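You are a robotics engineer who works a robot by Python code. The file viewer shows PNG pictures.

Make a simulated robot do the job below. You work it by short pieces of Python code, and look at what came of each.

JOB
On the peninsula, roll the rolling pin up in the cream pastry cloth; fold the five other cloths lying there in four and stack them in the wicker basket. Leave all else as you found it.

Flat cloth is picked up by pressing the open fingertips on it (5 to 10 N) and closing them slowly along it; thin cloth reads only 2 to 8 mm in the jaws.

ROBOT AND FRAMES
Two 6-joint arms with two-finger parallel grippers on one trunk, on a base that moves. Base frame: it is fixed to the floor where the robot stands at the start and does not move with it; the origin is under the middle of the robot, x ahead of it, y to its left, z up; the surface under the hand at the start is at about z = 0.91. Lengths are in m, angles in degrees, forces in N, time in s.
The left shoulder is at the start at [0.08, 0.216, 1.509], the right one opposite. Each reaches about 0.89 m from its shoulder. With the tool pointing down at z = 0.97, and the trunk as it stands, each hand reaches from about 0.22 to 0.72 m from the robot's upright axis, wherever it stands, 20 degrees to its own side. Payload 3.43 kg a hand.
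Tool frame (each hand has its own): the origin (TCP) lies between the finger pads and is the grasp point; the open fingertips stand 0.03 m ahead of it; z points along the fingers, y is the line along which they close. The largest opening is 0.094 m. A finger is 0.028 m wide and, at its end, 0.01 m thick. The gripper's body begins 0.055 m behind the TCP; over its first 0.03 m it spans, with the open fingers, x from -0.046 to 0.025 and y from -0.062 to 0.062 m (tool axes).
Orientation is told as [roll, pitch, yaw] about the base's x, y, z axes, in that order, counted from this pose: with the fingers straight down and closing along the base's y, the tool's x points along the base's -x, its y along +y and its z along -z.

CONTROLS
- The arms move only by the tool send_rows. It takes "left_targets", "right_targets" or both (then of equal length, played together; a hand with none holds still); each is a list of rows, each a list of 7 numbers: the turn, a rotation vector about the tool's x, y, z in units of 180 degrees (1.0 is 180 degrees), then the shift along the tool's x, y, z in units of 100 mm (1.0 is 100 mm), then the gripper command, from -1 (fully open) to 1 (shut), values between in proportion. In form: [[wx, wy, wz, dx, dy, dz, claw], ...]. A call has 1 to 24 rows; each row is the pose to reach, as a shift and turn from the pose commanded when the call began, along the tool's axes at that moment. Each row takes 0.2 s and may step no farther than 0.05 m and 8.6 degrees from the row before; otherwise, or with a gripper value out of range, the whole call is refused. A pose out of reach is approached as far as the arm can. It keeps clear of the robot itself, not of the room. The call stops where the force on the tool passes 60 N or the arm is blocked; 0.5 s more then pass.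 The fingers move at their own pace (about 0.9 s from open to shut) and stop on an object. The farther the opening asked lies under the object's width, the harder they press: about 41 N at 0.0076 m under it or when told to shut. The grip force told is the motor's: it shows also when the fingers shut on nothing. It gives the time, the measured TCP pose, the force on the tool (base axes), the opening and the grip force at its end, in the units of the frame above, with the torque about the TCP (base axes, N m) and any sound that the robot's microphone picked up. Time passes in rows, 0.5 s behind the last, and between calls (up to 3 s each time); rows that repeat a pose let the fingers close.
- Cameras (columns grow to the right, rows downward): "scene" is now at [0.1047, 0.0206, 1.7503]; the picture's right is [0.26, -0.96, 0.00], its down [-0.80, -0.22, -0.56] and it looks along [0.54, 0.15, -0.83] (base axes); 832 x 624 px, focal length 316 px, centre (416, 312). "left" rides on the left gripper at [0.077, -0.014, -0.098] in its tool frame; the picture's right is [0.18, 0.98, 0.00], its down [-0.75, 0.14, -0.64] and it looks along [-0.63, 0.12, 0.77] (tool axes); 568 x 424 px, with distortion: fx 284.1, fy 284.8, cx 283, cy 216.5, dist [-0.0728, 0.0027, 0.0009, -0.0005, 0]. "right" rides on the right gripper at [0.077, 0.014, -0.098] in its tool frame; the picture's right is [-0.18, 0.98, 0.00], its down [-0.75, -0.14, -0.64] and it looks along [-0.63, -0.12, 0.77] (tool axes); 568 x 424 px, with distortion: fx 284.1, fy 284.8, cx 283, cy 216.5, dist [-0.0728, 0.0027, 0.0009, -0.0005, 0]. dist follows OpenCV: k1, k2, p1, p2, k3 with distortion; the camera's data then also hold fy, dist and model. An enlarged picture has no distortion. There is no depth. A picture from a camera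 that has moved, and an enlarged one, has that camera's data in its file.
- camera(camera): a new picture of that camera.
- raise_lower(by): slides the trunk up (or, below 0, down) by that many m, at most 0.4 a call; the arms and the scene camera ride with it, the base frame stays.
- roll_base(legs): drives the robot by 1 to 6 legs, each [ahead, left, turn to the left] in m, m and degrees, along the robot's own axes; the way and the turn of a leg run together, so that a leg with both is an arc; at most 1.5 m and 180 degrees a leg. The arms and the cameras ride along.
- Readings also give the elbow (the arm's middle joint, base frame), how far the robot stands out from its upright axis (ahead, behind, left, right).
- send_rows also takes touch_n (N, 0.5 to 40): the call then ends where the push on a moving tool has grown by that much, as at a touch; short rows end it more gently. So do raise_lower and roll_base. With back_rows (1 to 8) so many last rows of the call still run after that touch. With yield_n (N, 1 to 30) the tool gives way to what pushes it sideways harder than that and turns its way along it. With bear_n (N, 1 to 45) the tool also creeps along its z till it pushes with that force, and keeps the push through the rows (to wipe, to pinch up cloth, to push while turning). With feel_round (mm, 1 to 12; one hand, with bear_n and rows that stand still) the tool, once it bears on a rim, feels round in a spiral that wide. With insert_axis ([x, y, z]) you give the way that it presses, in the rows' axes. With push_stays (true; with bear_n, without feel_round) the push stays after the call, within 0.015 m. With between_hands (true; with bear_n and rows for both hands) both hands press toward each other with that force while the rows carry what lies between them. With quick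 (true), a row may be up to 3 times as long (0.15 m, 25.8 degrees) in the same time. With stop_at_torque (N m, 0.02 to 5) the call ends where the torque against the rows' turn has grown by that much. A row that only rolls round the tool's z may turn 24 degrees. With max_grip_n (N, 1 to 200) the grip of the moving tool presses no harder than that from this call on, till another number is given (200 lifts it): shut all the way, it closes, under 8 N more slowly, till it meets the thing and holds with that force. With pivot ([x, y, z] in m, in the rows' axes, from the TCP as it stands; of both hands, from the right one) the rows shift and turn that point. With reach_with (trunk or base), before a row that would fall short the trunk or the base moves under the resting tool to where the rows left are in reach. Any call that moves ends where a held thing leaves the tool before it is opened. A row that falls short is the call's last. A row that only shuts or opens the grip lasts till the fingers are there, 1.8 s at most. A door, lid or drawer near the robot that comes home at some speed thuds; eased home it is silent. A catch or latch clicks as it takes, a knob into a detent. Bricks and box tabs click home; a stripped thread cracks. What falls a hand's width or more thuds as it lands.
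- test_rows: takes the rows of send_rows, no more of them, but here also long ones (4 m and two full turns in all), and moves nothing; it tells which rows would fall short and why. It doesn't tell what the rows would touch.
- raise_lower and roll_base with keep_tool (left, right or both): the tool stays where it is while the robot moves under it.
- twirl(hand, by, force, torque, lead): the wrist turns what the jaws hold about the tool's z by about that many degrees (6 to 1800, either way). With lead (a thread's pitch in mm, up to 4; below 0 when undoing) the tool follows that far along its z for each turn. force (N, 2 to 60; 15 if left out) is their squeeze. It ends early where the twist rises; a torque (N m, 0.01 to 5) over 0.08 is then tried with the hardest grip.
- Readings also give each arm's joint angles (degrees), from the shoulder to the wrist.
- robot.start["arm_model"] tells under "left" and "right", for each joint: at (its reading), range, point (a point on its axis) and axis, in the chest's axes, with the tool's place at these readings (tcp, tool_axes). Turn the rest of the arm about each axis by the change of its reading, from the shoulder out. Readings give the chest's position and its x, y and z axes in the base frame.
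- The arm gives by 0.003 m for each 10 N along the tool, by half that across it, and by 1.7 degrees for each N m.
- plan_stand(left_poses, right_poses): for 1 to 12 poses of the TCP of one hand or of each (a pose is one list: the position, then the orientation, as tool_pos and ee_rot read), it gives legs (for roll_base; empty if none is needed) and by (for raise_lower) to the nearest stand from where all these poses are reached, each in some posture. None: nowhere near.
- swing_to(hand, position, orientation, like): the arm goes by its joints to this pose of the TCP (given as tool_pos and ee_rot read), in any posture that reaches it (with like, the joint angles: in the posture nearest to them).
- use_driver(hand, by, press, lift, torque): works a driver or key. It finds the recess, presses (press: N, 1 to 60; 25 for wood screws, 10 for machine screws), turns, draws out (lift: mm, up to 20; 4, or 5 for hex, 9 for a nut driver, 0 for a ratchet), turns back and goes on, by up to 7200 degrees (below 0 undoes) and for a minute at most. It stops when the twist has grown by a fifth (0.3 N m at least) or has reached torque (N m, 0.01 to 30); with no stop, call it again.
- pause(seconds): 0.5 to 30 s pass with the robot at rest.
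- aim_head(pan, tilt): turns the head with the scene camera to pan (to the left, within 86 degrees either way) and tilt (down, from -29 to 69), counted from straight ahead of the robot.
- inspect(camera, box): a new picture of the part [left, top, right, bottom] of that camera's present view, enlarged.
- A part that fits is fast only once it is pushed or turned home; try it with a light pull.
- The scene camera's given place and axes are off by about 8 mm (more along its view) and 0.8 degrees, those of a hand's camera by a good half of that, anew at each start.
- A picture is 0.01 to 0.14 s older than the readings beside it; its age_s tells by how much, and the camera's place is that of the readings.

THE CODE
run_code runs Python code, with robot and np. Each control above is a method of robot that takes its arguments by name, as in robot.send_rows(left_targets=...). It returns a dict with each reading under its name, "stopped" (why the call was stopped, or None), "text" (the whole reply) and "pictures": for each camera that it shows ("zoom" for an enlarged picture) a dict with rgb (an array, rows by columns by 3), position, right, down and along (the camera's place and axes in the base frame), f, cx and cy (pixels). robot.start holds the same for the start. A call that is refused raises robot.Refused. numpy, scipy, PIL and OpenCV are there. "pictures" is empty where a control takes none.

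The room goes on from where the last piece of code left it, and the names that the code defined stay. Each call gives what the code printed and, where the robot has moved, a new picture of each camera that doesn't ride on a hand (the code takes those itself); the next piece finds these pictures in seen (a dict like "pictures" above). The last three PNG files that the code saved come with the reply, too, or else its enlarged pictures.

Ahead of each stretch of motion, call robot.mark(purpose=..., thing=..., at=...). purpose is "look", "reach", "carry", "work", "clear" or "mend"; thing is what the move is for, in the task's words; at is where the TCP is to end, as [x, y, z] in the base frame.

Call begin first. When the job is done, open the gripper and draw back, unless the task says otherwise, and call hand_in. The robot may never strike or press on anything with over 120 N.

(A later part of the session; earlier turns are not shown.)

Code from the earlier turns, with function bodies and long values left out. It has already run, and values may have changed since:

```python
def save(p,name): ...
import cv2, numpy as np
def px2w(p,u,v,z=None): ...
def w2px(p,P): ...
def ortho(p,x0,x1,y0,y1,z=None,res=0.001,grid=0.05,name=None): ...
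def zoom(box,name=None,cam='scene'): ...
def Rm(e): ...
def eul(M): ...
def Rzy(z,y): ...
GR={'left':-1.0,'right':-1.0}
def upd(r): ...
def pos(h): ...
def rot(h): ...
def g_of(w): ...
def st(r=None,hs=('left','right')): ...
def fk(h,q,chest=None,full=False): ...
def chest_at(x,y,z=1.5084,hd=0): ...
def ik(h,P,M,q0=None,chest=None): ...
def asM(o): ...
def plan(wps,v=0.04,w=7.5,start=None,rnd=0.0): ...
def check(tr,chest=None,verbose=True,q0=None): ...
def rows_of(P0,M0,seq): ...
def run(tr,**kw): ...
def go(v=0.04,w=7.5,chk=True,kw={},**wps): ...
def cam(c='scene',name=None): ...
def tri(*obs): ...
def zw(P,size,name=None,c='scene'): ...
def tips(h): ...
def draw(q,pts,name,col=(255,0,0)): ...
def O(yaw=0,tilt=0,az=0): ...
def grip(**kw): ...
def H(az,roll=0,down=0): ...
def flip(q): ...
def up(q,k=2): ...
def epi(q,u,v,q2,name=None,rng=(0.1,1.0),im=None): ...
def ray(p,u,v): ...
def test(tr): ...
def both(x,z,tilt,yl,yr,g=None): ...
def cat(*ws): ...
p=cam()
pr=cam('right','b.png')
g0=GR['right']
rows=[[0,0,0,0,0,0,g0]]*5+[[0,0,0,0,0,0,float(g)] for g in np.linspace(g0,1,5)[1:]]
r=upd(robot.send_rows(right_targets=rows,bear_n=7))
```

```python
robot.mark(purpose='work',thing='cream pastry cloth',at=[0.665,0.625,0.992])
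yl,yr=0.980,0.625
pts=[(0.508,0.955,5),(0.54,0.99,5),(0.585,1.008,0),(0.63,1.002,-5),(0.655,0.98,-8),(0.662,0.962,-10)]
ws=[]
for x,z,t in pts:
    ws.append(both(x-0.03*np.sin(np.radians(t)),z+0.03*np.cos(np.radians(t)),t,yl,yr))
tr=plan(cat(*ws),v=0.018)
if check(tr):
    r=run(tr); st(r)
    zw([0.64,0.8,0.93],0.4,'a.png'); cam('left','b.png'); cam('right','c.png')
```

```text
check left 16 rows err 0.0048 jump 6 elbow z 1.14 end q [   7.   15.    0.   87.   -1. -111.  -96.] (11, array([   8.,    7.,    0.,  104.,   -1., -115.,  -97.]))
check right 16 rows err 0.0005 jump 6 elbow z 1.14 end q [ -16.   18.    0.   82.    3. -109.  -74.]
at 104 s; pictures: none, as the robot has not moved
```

```python
pts=[(0.508,0.955,6),(0.54,0.99,6),(0.585,1.008,4),(0.63,1.002,0),(0.655,0.98,-5),(0.662,0.962,-9)]
ws=[]
for x,z,t in pts:
    ws.append(both(x-0.03*np.sin(np.radians(t)),z+0.03*np.cos(np.radians(t)),t,yl,yr))
tr=plan(cat(*ws),v=0.018)
if check(tr):
    r=run(tr); st(r)
    zw([0.64,0.8,0.93],0.4,'a.png'); cam('left','b.png'); cam('right','c.png')
```

```text
check left 16 rows err 0.0000 jump 6 elbow z 1.14 end q [   7.   14.    0.   88.   -1. -111.  -96.] 
check right 16 rows err 0.0000 jump 6 elbow z 1.14 end q [ -16.   17.    0.   83.    3. -109.  -74.] 
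l [0.6676 0.9801 0.9917] [ -8.8   0.  -90. ] F [0.8, -0.1, 0.7] gap 0.0054 gf 42.2 q [7.1, 13.7, 0.0, 88.3, -1.0, -110.7, -96.3]
r [0.666  0.6249 0.9864] [ 9.3  0.1 90.1] F [0.9, 0.6, -1.7] gap 0.0023 gf 41.3 q [-16.4, 17.3, 0.0, 82.2, 2.4, -108.4, -74.1]
t 108.1 base [0.1784, 0.7218, -1.0] chest [0.1775, 0.7201, 1.5084]
  > left joints allow a turn about the tool's z of: [70.0, -260.0]
  > right joints allow a turn about the tool's z of: [240.0, -90.0]
at 111 s; pictures: scene, a.png, b.png, c.png
```

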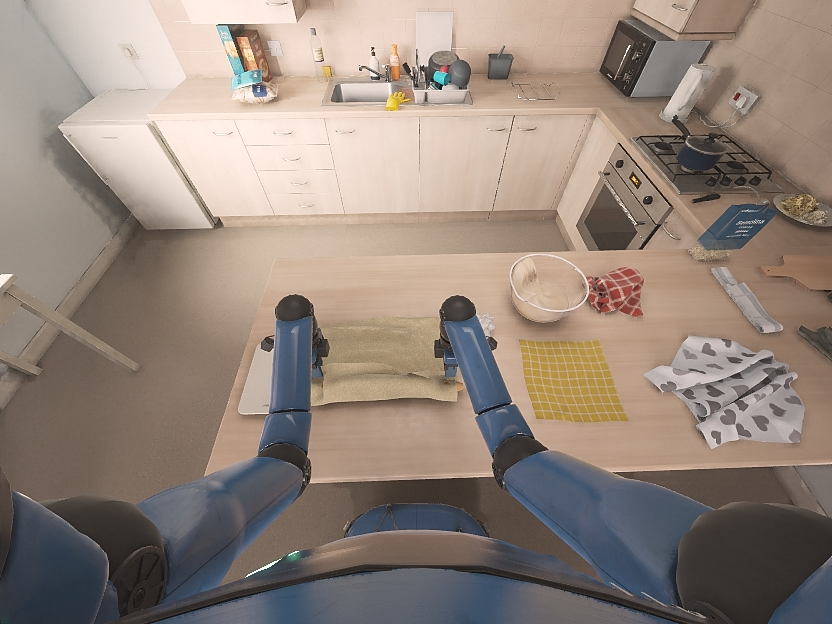

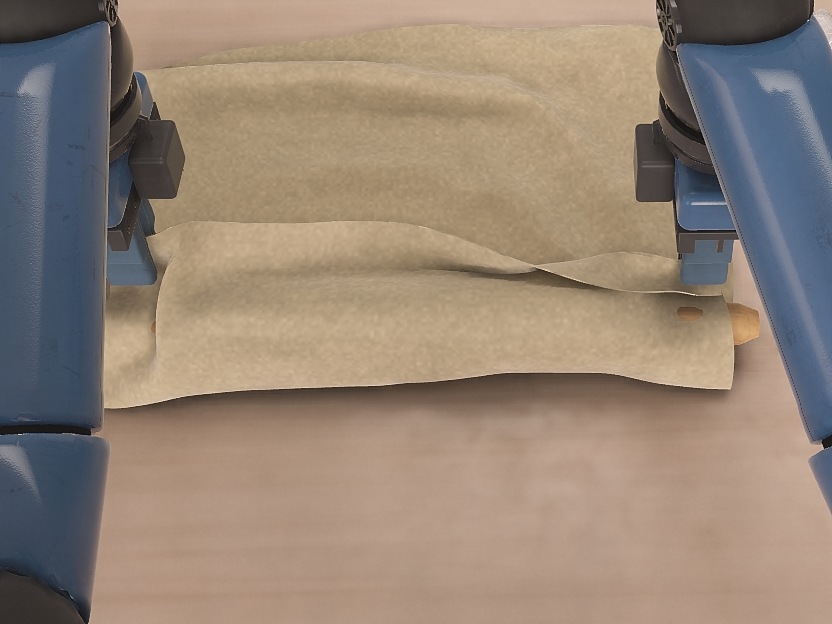

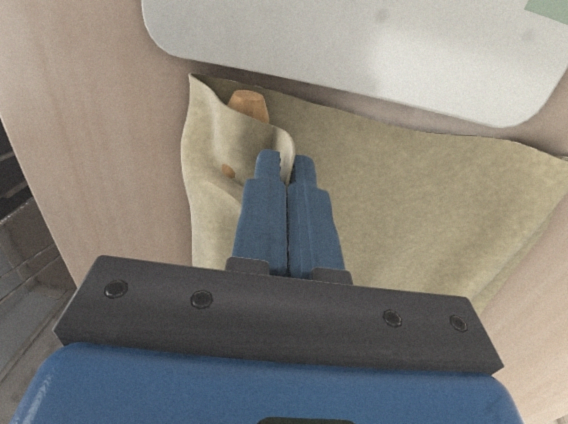

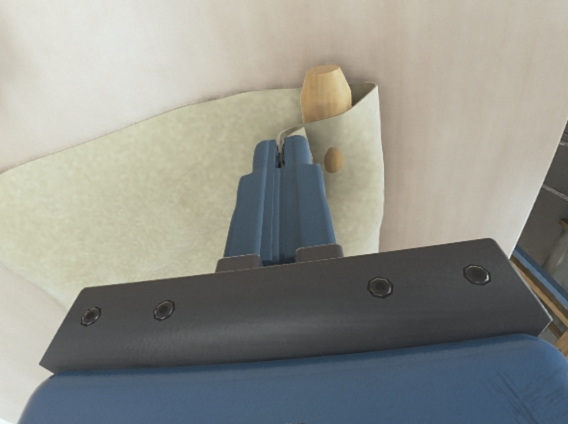

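```python
r=go(left=[([0.682,0.980,0.980],O(-90,-9),None)],right=[([0.682,0.625,0.977],O(90,-9),None)],v=0.008); st(r)
zw([0.64,0.8,0.93],0.4,'a.png')
robot.mark(purpose='clear',thing='cream pastry cloth',at=[0.72,0.625,1.04])
r=grip(left=g_of(0.022),right=g_of(0.022))
r=go(left=[([0.712,0.980,0.985],O(-90,-3),None),([0.70,0.985,1.05],O(-90,15),None)],right=[([0.712,0.625,0.982],O(90,-3),None),([0.70,0.60,1.05],O(90,15),None)],v=[0.015,0.035]); st(r)
zw([0.66,0.8,0.93],0.4,'b.png');
```

```text
l [0.6819 0.98   0.98  ] [ -9.2   0.  -90.1] F [1.4, -0.9, 0.0] gap 0.0056 gf 41.5 q [6.8, 16.1, 0.0, 82.7, -0.9, -107.9, -96.1]
r [0.6823 0.6247 0.9776] [ 9.2  0.1 90.1] F [-0.3, -0.2, -3.8] gap 0.0023 gf 41.5 q [-15.9, 19.9, 0.0, 76.8, 2.3, -105.5, -74.8]
t 115.7 base [0.1785, 0.7218, -1.0] chest [0.1774, 0.72, 1.5084]
  > left joints allow a turn about the tool's z of: [70.0, -260.0]
  > right joints allow a turn about the tool's z of: [240.0, -90.0]
l [0.6995 0.9852 1.0505] [ 15.   -0.4 -90.1] F [1.4, -0.9, 0.3] gap 0.0214 gf 0.1 q [8.8, 7.5, 0.0, 106.4, 2.4, -99.0, -97.1]
r [0.6986 0.6001 1.0511] [-15.2   0.   90.2] F [-0.1, -1.4, -2.6] gap 0.0223 gf 0.1 q [-15.0, 9.7, 0.0, 103.6, -3.6, -98.5, -77.2]
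t 120.4 base [0.1784, 0.7218, -1.0] chest [0.177, 0.7199, 1.5084]
  > left joints allow a turn about the tool's z of: [70.0, -270.0]
  > right joints allow a turn about the tool's z of: [250.0, -90.0]
at 120 s; pictures: scene, a.png, b.png
```

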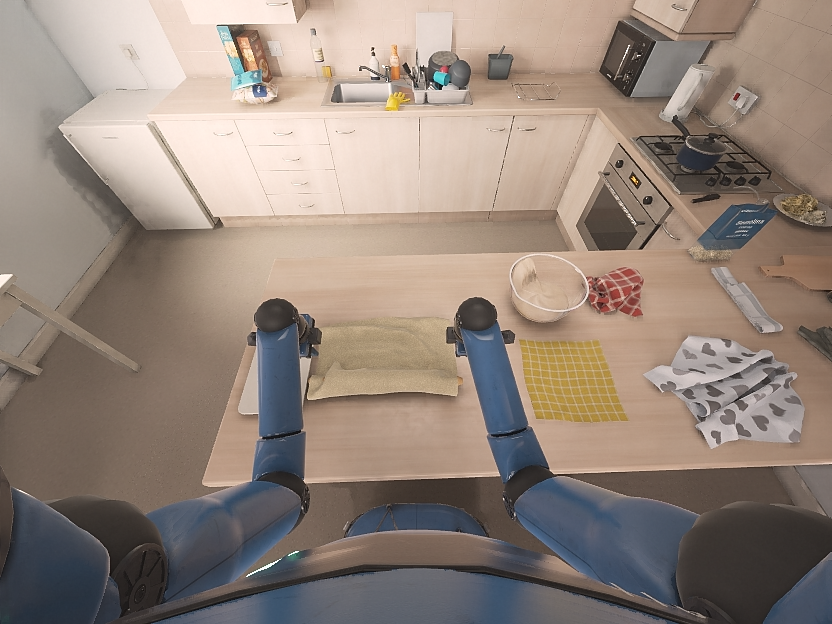

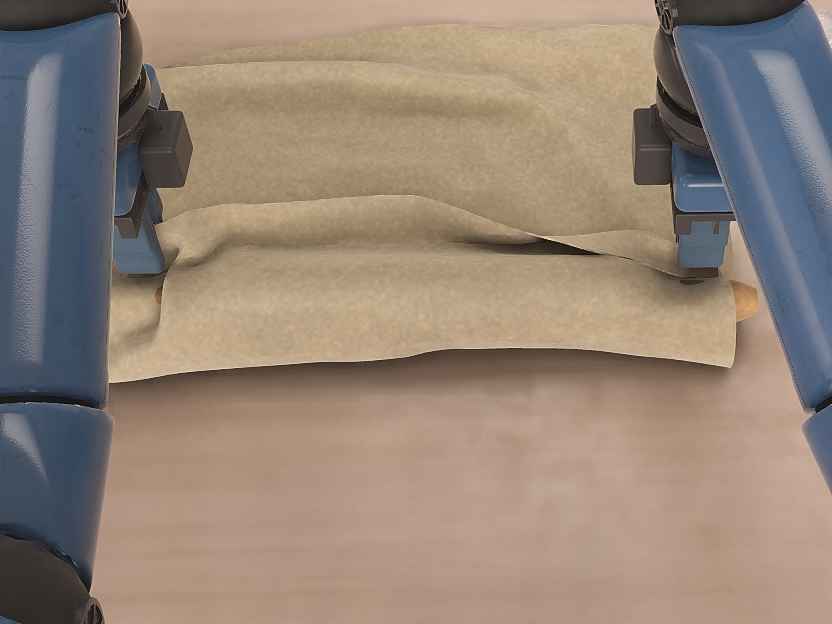

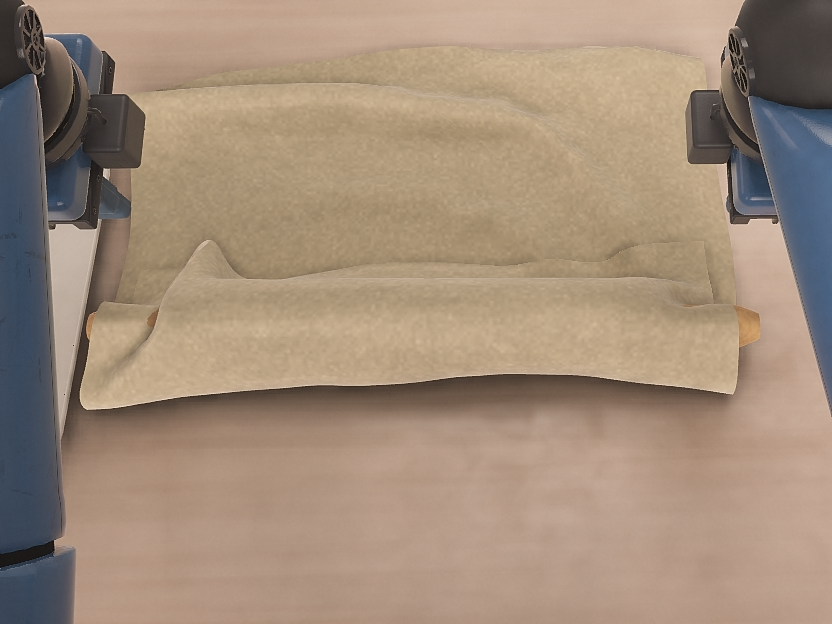

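```python
z=zw([0.72,0.8,0.93],0.42); ortho(z,0.52,0.95,0.52,1.08,z=0.94,res=0.0006,name='a.png')
cam('left','b.png'); cam('right','c.png')
tr=plan(dict(left=[([0.64,0.86,1.09],O(-90,60),-1),([0.615,0.81,1.05],O(-90,90),-1),([0.615,0.81,1.028],O(-90,90),-1),([0.95,0.81,1.035],O(-90,90),-1)]))
check(tr); test(tr);
```

```text
check left 21 rows err 0.0038 jump 28 elbow z 1.14 end q [ -13.   41.    0.   12. -157.  -38.   72.] (20, array([ -13.,   41.,    0.,   12., -157.,  -38.,   72.]))
left hand would fall short: row 21, 22 (row 21: the arm is stretched; short by 0.007 m and 0.0 degrees; the last pose is in reach with the trunk moved by -0.1 m; with reach_with the robot looks for a place from which the rows are in reach)
at 120 s; pictures: scene, a.png, b.png, c.png
```

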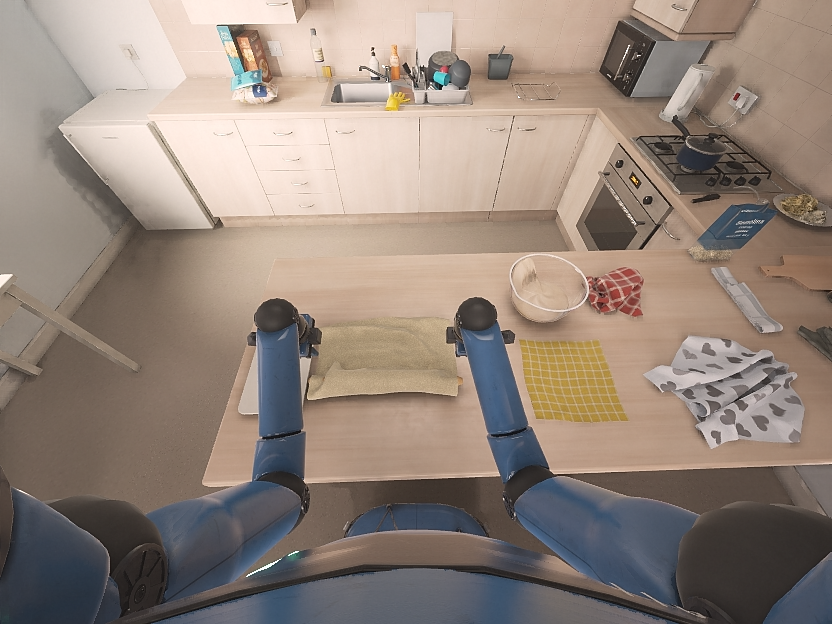

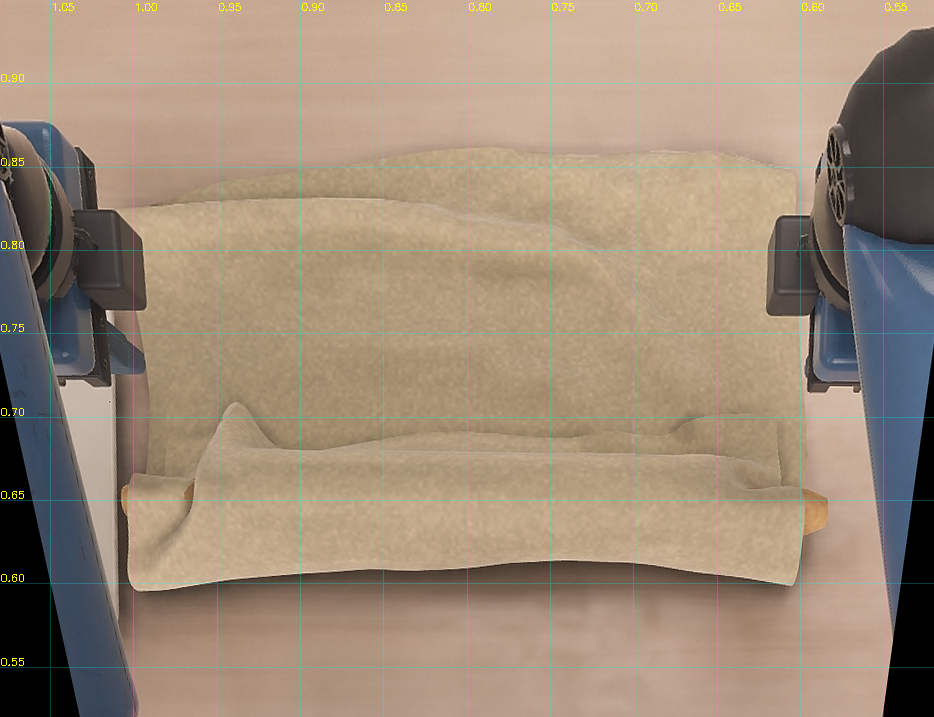

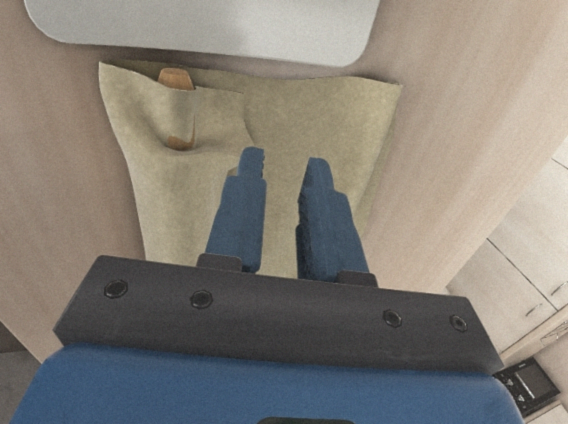

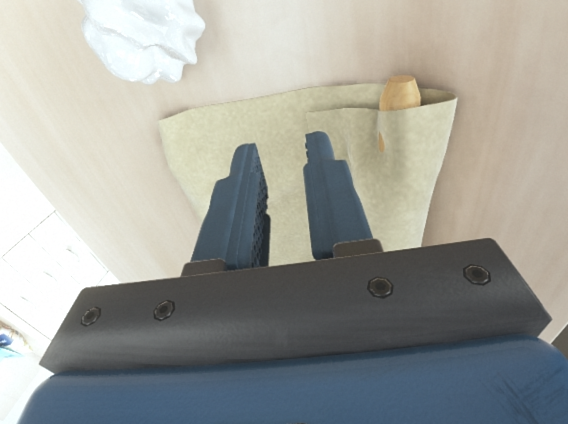

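```python
robot.mark(purpose='reach',thing='rolling pin',at=[0.625,0.81,1.03])
r=go(left=[([0.65,0.87,1.09],O(-90,60),-1),([0.626,0.81,1.06],O(-90,88),-1),([0.626,0.81,1.042],O(-90,88),-1)],v=[0.04,0.04,0.02]); st(r,['left'])
r=go(left=[([0.626,0.81,1.018],None,None)],v=0.004,kw=dict(touch_n=5)); st(r,['left'])
cam('left','a.png'); cam('right','b.png');
```

```text
l [0.6264 0.8092 1.0417] [ 87.8   0.4 -90. ] F [2.2, -1.7, 2.4] gap 0.094 gf 0.1 q [-36.8, -21.3, 0.0, 98.3, -102.9, -39.0, 17.8]
t 123.2 base [0.1784, 0.7218, -1.0] chest [0.1771, 0.7198, 1.5084]
  > left joints allow a turn about the tool's z of: [190.0, -150.0]
STOPPED: stopped in row 6 (left hand): the force on the tool changed by as much as was asked; the commanded pose now lies on the row's line, as far along as the tool got
l [0.6267 0.8096 1.0264] [ 88.1   0.3 -89.8] F [3.0, -1.8, 4.2] gap 0.0938 gf 0.0 q [-36.8, -20.4, 0.0, 94.5, -106.6, -40.0, 22.4]
t 125.0 base [0.1785, 0.7218, -1.0] chest [0.1774, 0.7199, 1.5084]
  > left joints allow a turn about the tool's z of: [190.0, -150.0]
at 125 s; pictures: scene, a.png, b.png
```

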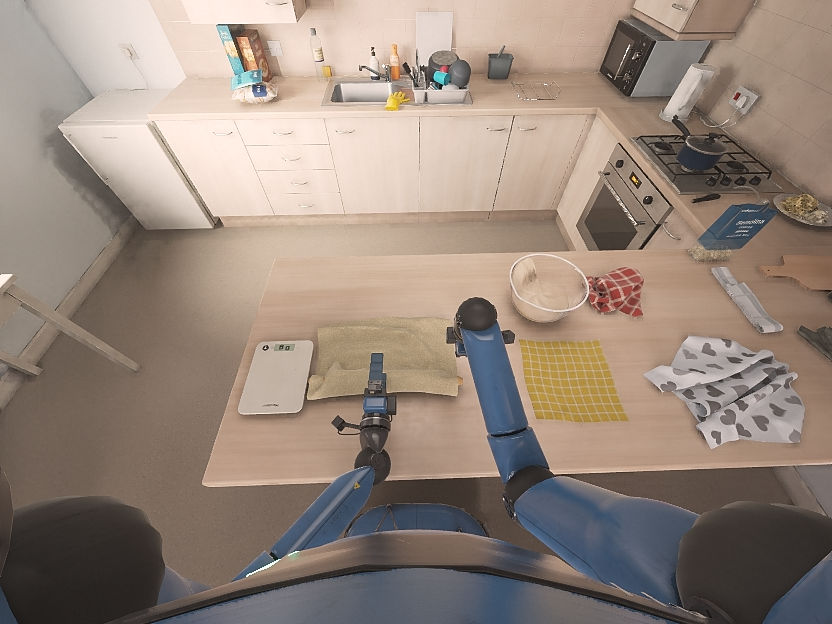

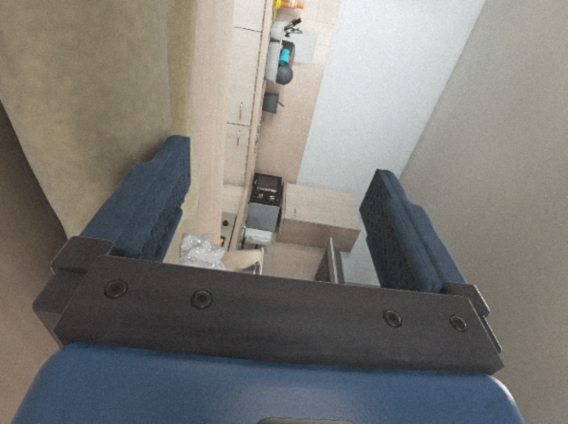

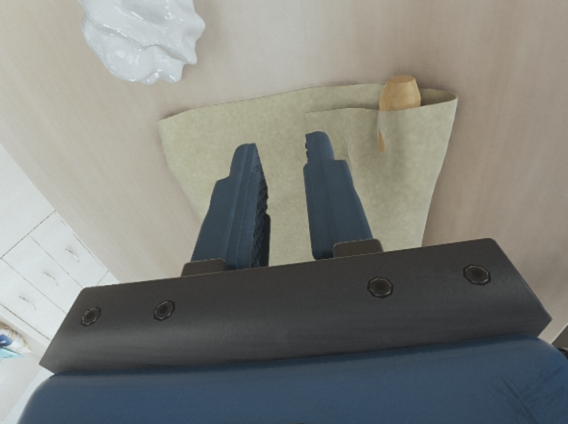

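```python
robot.mark(purpose='work',thing='rolling pin',at=[0.706,0.81,1.033])
def stroke(dx,dz,dy=0,n=10,f=8):
    P0,M0=pos('left'),rot('left')
    seq=[(P0+np.array([dx,dy,dz])*(i+1)/n,M0,-1) for i in range(n)]
    return upd(robot.send_rows(left_targets=rows_of(P0,M0,seq),bear_n=f,insert_axis=[float(a) for a in M0.T@[0,0,-1]]))
r=stroke(0.08,0.005); st(r,['left'])
z=zw([0.72,0.8,0.93],0.42,'a.png'); cam('right','b.png');
```

```text
l [0.706  0.8091 1.029 ] [ 88.    0.2 -89.9] F [0.8, -1.6, 8.6] gap 0.0932 gf 0.1 q [-26.5, -10.4, 0.0, 87.1, -110.1, -29.6, 23.7]
t 127.5 base [0.1784, 0.7218, -1.0] chest [0.1763, 0.72, 1.5085]
  > left joints allow a turn about the tool's z of: [190.0, -150.0]
at 127 s; pictures: scene, a.png, b.png
```

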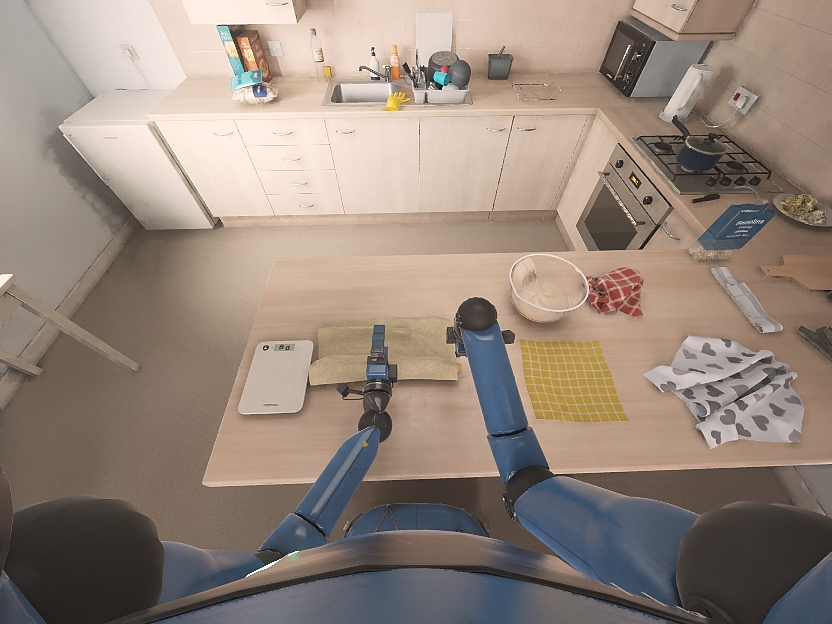

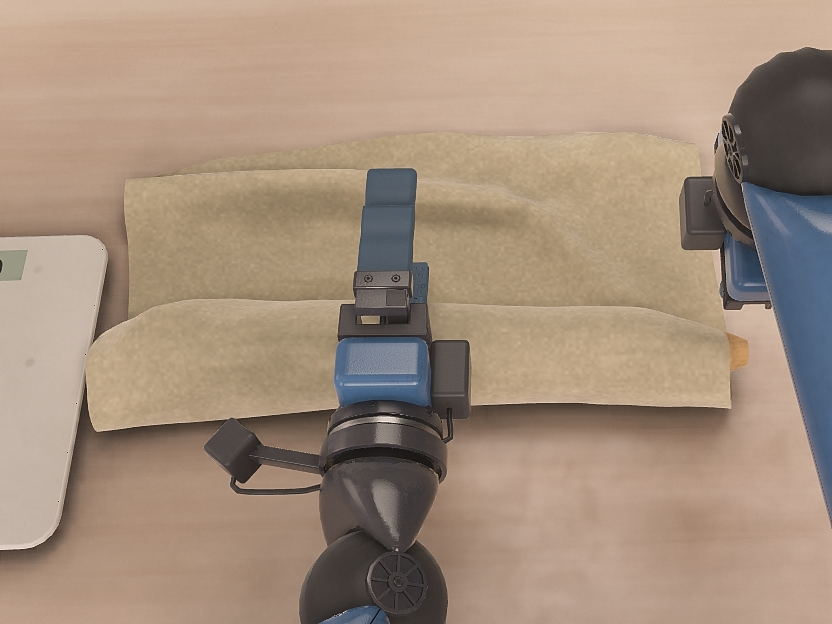

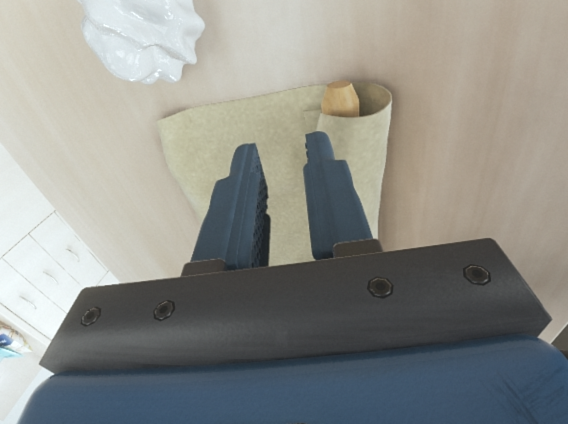

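```python
r=stroke(0.072,0.002); st(r,['left'])
z=zw([0.74,0.8,0.93],0.42,'a.png'); cam('right','b.png'); ortho(z,0.56,0.95,0.52,1.08,z=0.94,res=0.0006,name='c.png');
```

```text
l [0.7789 0.8089 1.0284] [ 87.8   0.3 -89.9] F [3.8, -3.0, 5.4] gap 0.0934 gf 0.1 q [-20.8, 0.0, 0.0, 76.5, -115.5, -24.5, 28.2]
t 129.9 base [0.1784, 0.7218, -1.0] chest [0.1769, 0.7198, 1.5084]
  > left joints allow a turn about the tool's z of: [200.0, -140.0]
at 130 s; pictures: scene, a.png, b.png, c.png
```

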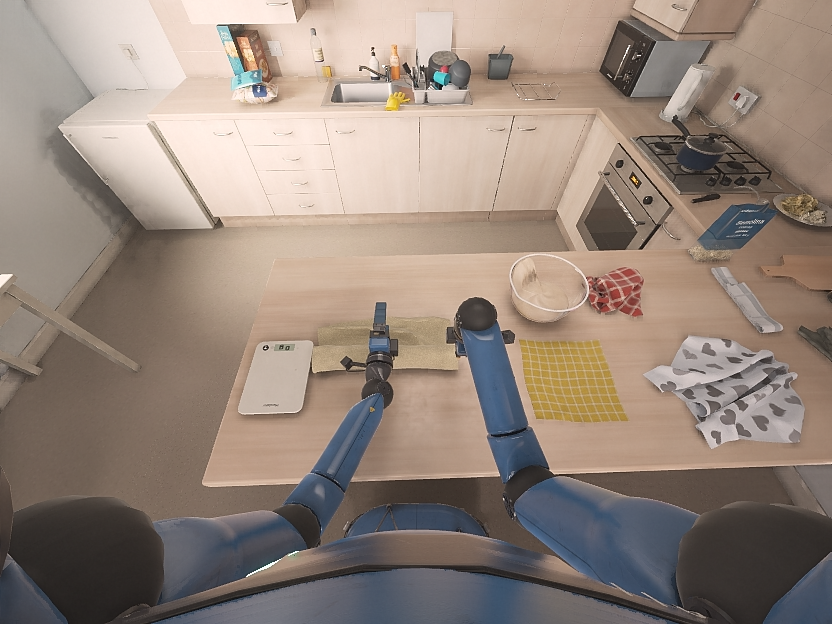

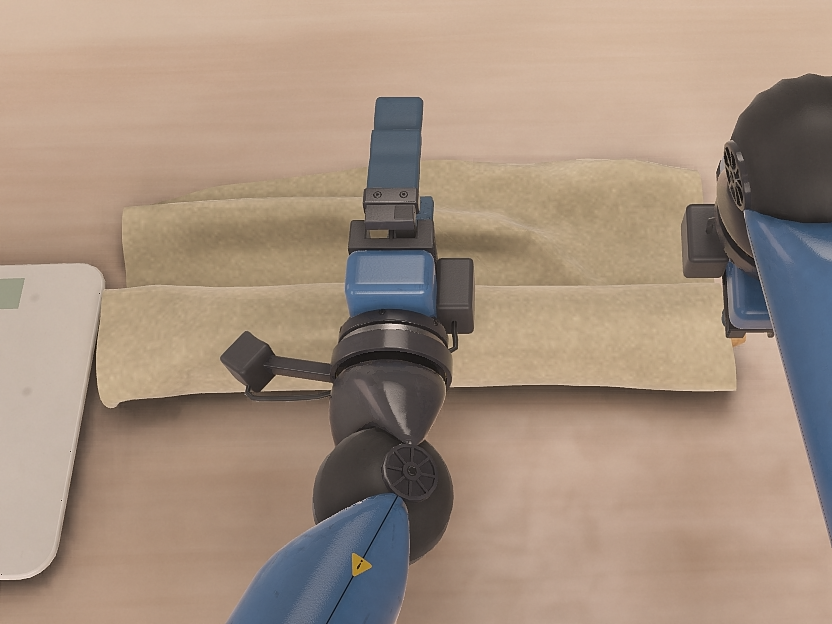

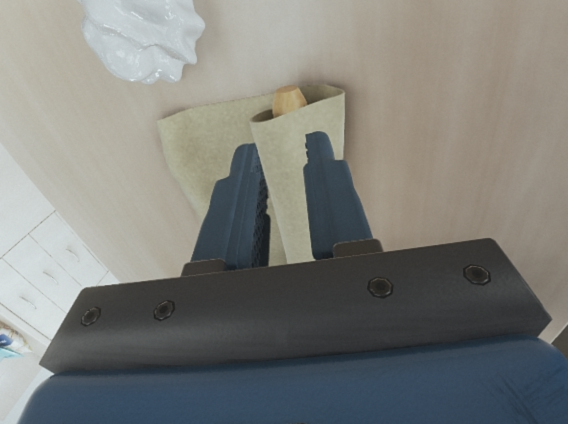

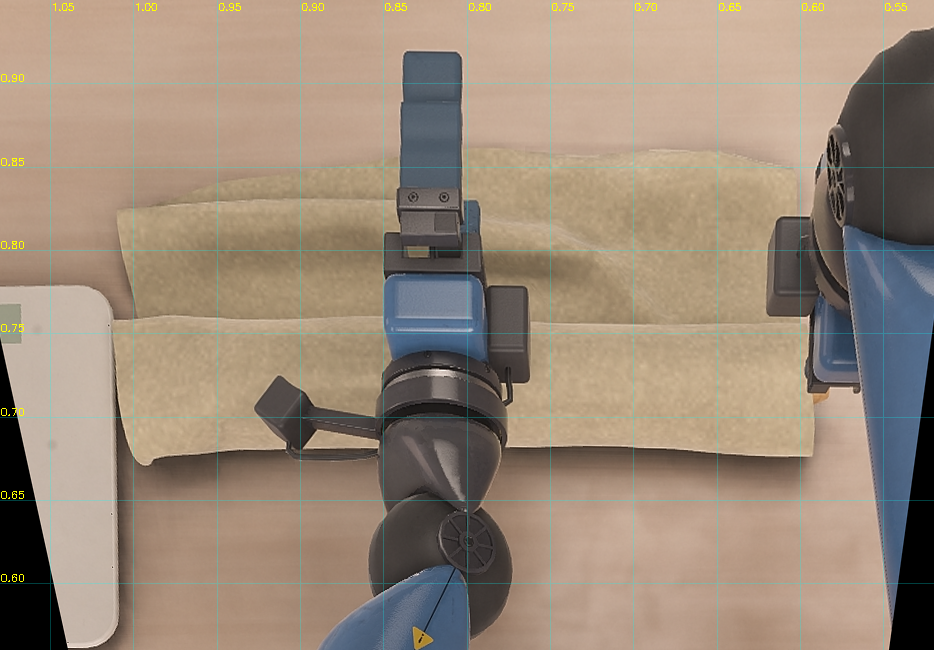

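```python
robot.mark(purpose='work',thing='rolling pin',at=[0.856,0.81,1.035])
r=go(left=[([0.772,0.809,1.052],O(-90,88),-1),([0.715,0.809,1.055],None,-1),([0.70,0.809,1.036],None,-1)],v=[0.025,0.04,0.015]); st(r,['left'])
z=zw([0.74,0.8,0.93],0.42); ortho(z,0.56,0.95,0.52,1.08,z=0.94,res=0.0006,name='a.png'); pr=cam('right','b.png')
```

```text
l [0.6998 0.81   1.0338] [ 88.3  -0.1 -89.9] F [2.9, -1.8, 2.6] gap 0.094 gf 0.1 q [-26.9, -11.6, 0.0, 88.9, -109.3, -29.9, 23.0]
t 131.9 base [0.1784, 0.7218, -1.0] chest [0.1772, 0.7198, 1.5084]
  > left joints allow a turn about the tool's z of: [190.0, -150.0]
at 132 s; pictures: scene, a.png, b.png
```

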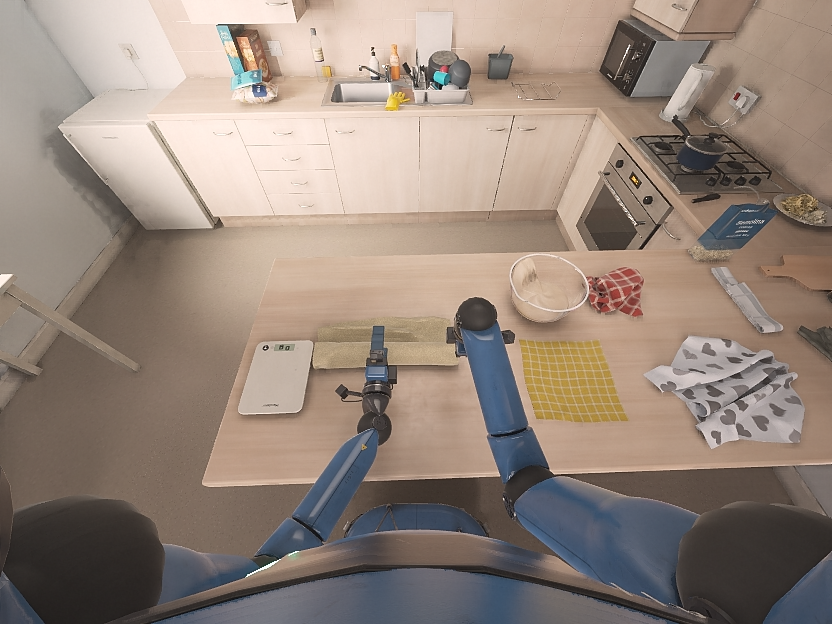

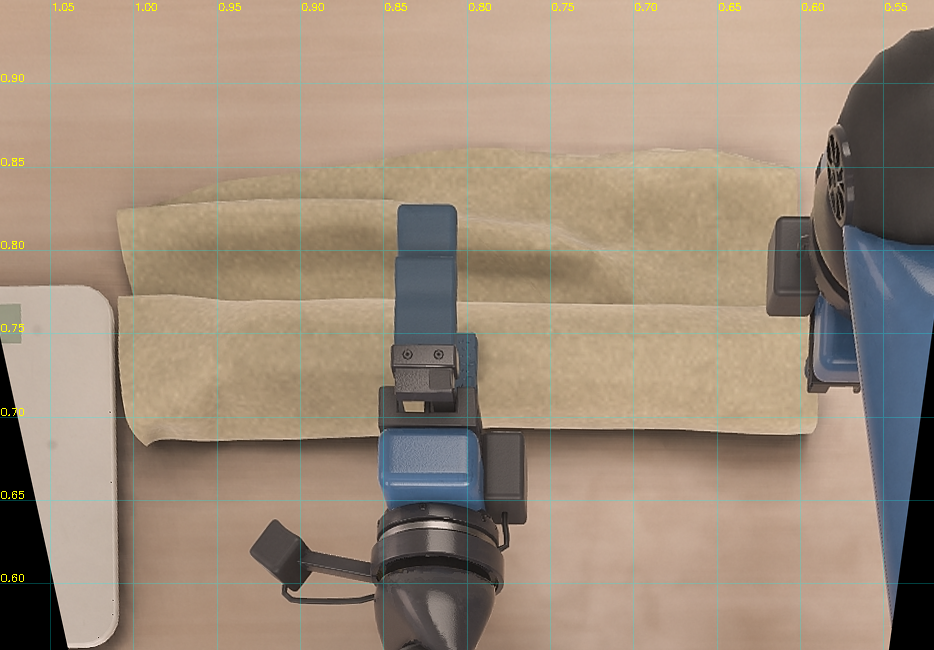

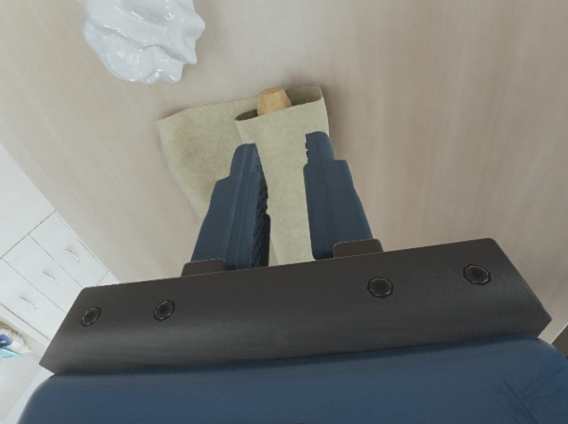

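```python
r=go(left=[([0.713,0.809,1.036],None,-1),([0.714,0.809,1.029],None,-1)],v=0.014)
r=stroke(0.152,0.005,n=16); st(r,['left'])
z=zw([0.80,0.8,0.93],0.42); ortho(z,0.66,1.0,0.48,1.08,z=0.94,res=0.0006,name='a.png'); pr=cam('right','b.png')
```

```text
l [0.8675 0.8085 1.0294] [ 88.1  -0.2 -89.9] F [3.3, -2.5, 9.3] gap 0.0932 gf 0.0 q [-16.3, 15.1, 0.0, 57.3, -130.5, -23.3, 43.7]
t 136.5 base [0.1785, 0.7218, -1.0] chest [0.1767, 0.7198, 1.5084]
  > left joints allow a turn about the tool's z of: [210.0, -130.0]
at 137 s; pictures: scene, a.png, b.png
```

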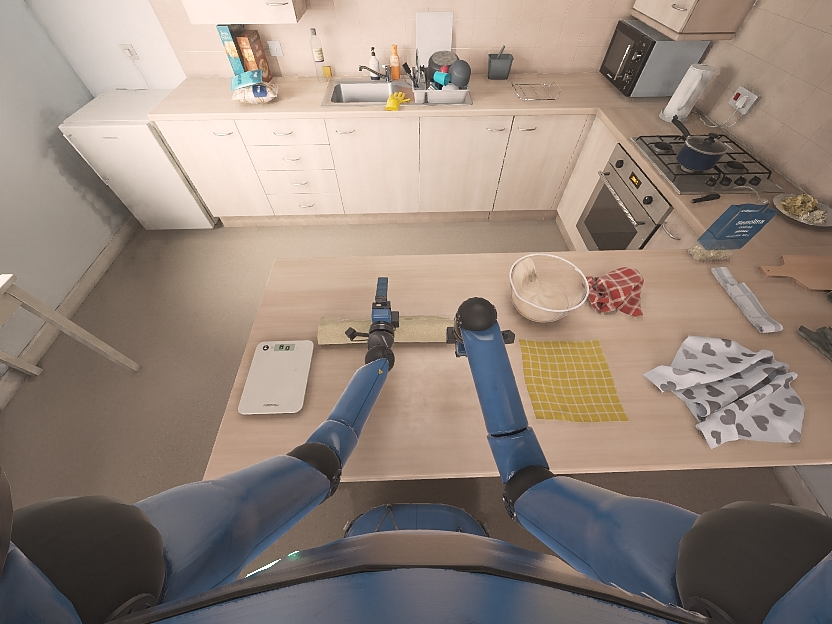

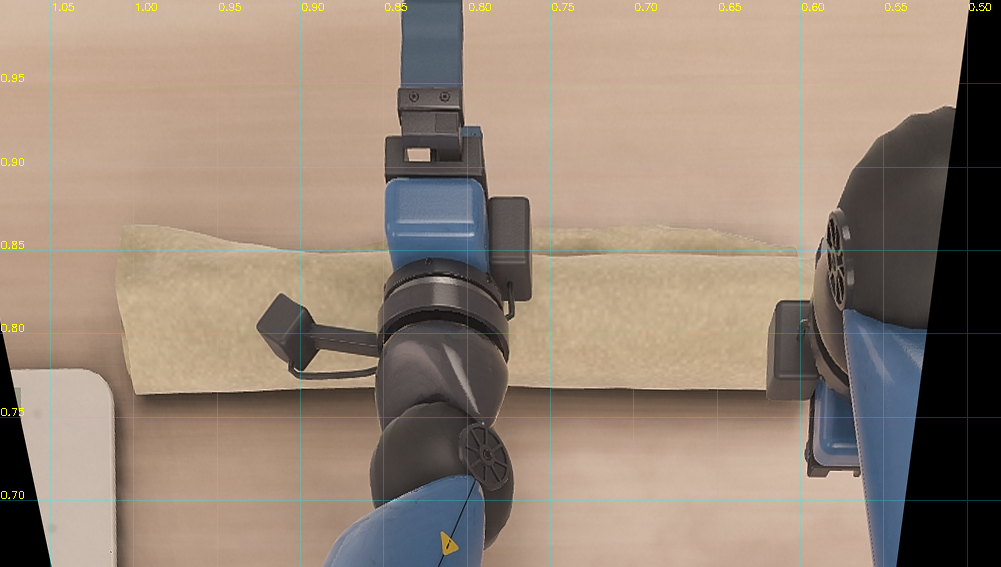

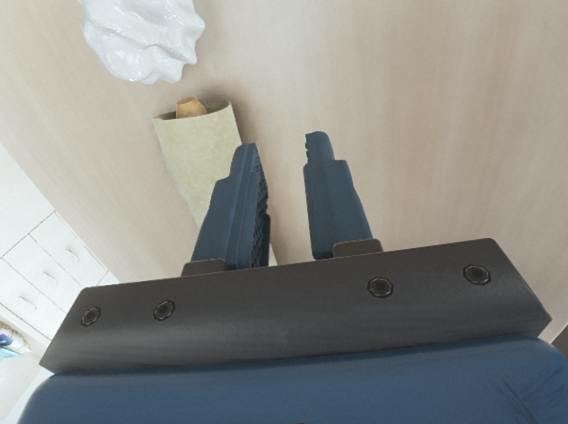

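```python
robot.mark(purpose='work',thing='rolling pin',at=[0.93,0.81,1.035])
r=go(left=[([0.86,0.809,1.053],O(-90,88),-1),([0.805,0.809,1.056],None,-1),([0.79,0.809,1.040],None,-1)],v=[0.025,0.04,0.015]); st(r,['left'])
z=zw([0.80,0.8,0.93],0.42); ortho(z,0.66,1.0,0.48,1.08,z=0.94,res=0.0006,name='a.png'); pr=cam('right','b.png')
```

```text
l [0.7886 0.8089 1.0382] [ 88.1   0.3 -89.9] F [2.8, -2.5, 2.1] gap 0.094 gf 0.1 q [-20.2, 1.0, 0.0, 77.1, -113.5, -23.4, 25.8]
t 138.1 base [0.1785, 0.7218, -1.0] chest [0.1768, 0.7199, 1.5084]
  > left joints allow a turn about the tool's z of: [200.0, -140.0]
at 138 s; pictures: scene, a.png, b.png
```

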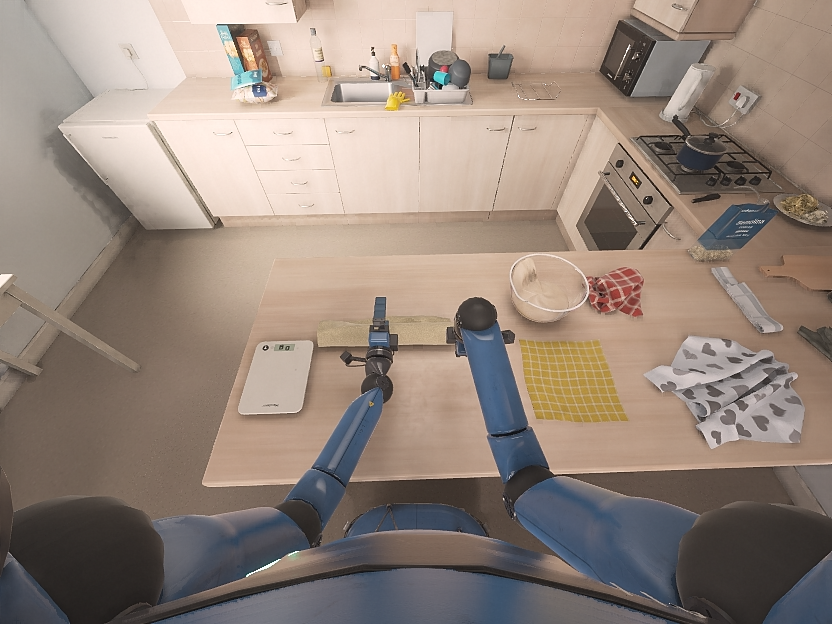

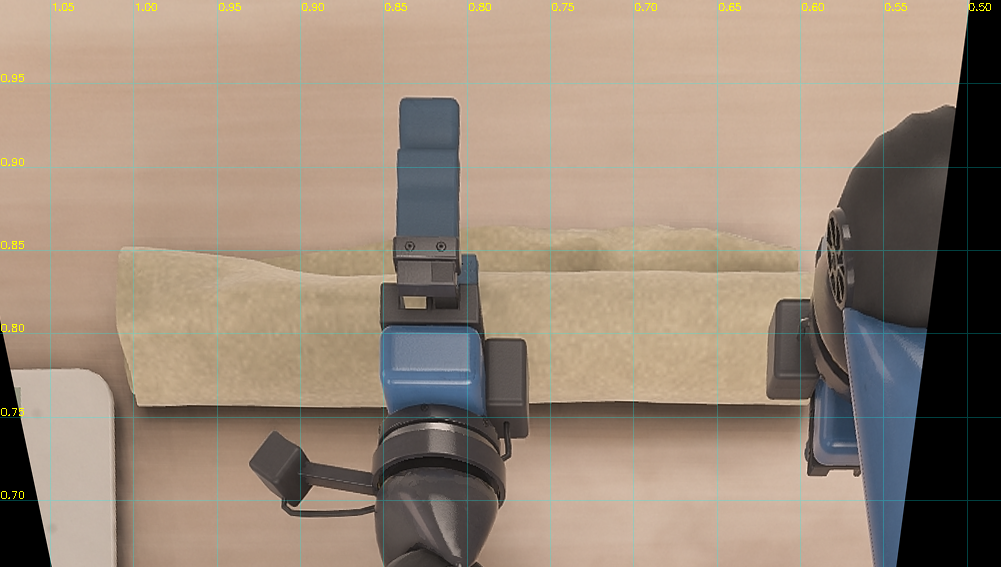

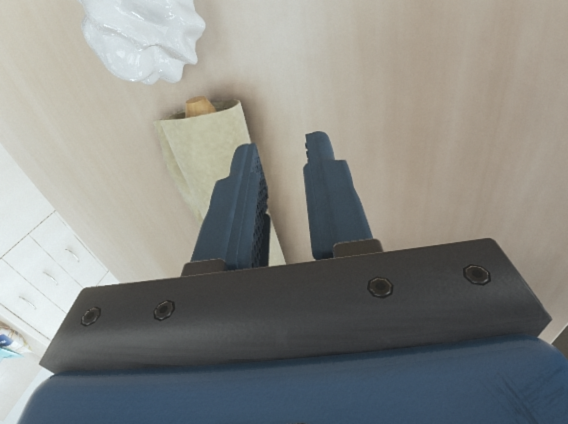

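```python
r=go(left=[([0.778,0.809,1.030],None,-1)],v=0.008)
r=stroke(0.157,0.005,n=16); st(r,['left'])
z=zw([0.86,0.8,0.93],0.42); ortho(z,0.72,1.05,0.45,1.08,z=0.94,res=0.0006,name='a.png'); pr=cam('right','b.png'); cam('left','c.png');
```

```text
l [0.9365 0.8093 1.0292] [ 87.8   0.2 -89.9] F [2.8, -2.4, 7.0] gap 0.0934 gf 0.0 q [-13.8, 33.1, 0.0, 27.6, -149.5, -30.6, 63.5]
t 142.5 base [0.1784, 0.7218, -1.0] chest [0.1765, 0.7198, 1.5084]
  > left joints allow a turn about the tool's z of: [230.0, -100.0]
at 143 s; pictures: scene, a.png, b.png, c.png
```

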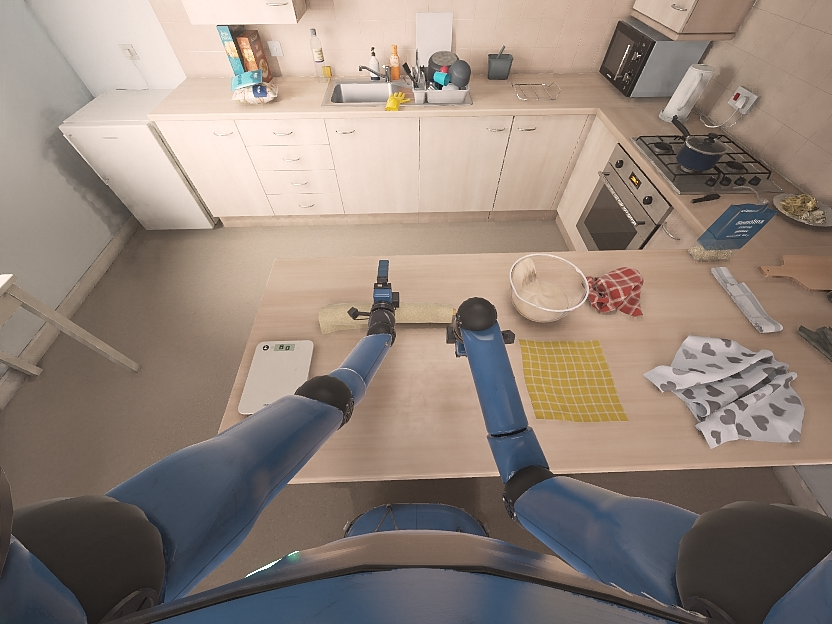

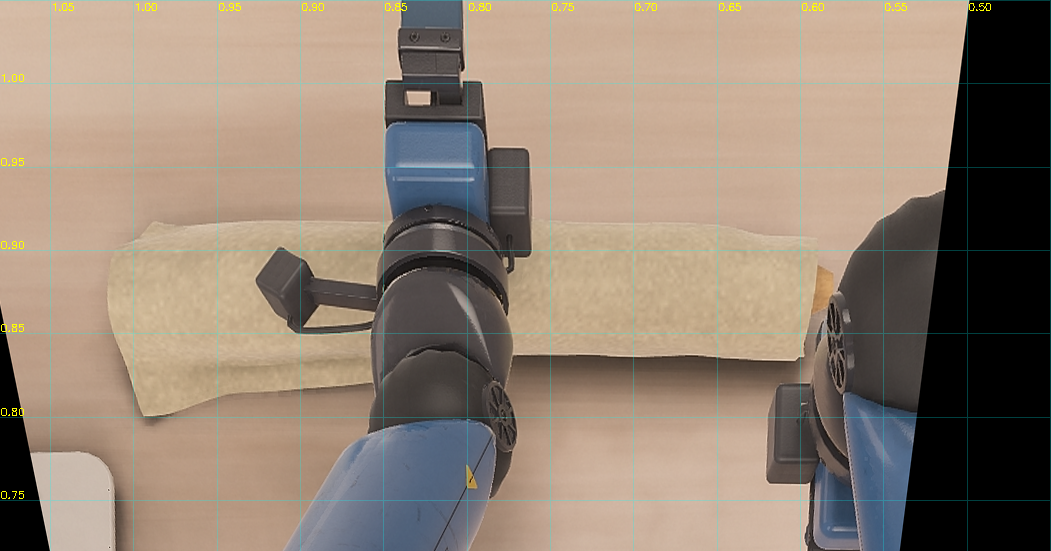

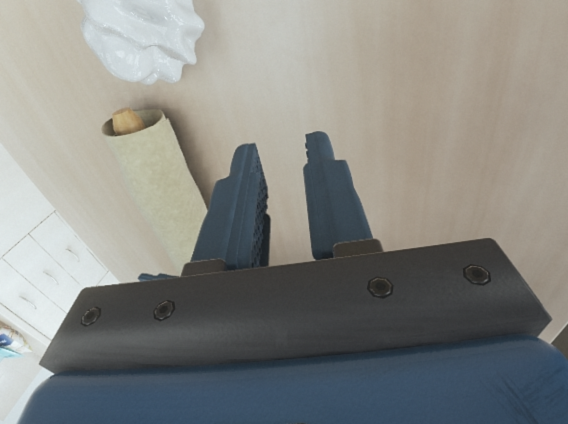

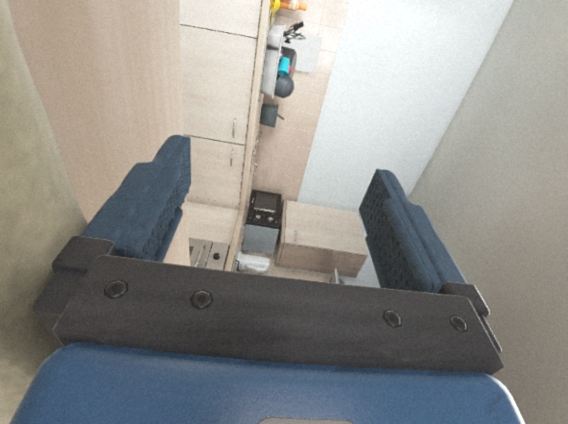

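```python
robot.mark(purpose='clear',thing='rolling pin',at=[0.55,0.94,1.04])
tr=plan(dict(left=[([0.934,0.809,1.042],None,None),([0.91,0.81,1.07],O(-90,88),None),([0.76,0.85,1.10],O(-90,70),g_of(0.06)),([0.56,0.93,1.035],O(-90,5),g_of(0.04))],
             right=[(None,None,None),(None,None,None),([0.65,0.56,1.045],O(90,10),g_of(0.03)),([0.56,0.51,1.035],O(90,5),g_of(0.04))]),v=[0.005,0.02,0.04,0.04])
if check(tr):
    r=run(tr); st(r)
    z=zw([0.86,0.78,0.93],0.42,'a.png'); ortho(z,0.72,1.05,0.45,1.08,z=0.94,res=0.0006,name='b.png')
```

```text
check left 18 rows err 0.0000 jump 42 elbow z 1.14 end q [   0.  -10.    0.  123.   -0. -109.  -89.] 
check right 18 rows err 0.0000 jump 2 elbow z 1.14 end q [  -3.   -8.    0.  122.   -0. -109.  -89.] 
l [0.5592 0.9308 1.0314] [  5.2  -0.2 -90.3] F [0.9, -0.7, 0.3] gap 0.0391 gf 0.0 q [0.6, -10.1, 0.0, 123.2, 0.2, -107.9, -89.8]
r [0.5614 0.5102 1.0343] [-5.1  0.1 90.1] F [1.7, 0.7, -3.2] gap 0.0392 gf 0.0 q [-2.6, -8.2, 0.0, 122.0, -0.3, -108.6, -88.7]
t 148.1 base [0.1784, 0.7218, -1.0] chest [0.177, 0.7199, 1.5084]
  > left joints allow a turn about the tool's z of: [80.0, -260.0]
  > right joints allow a turn about the tool's z of: [260.0, -80.0]
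at 148 s; pictures: scene, a.png, b.png
```

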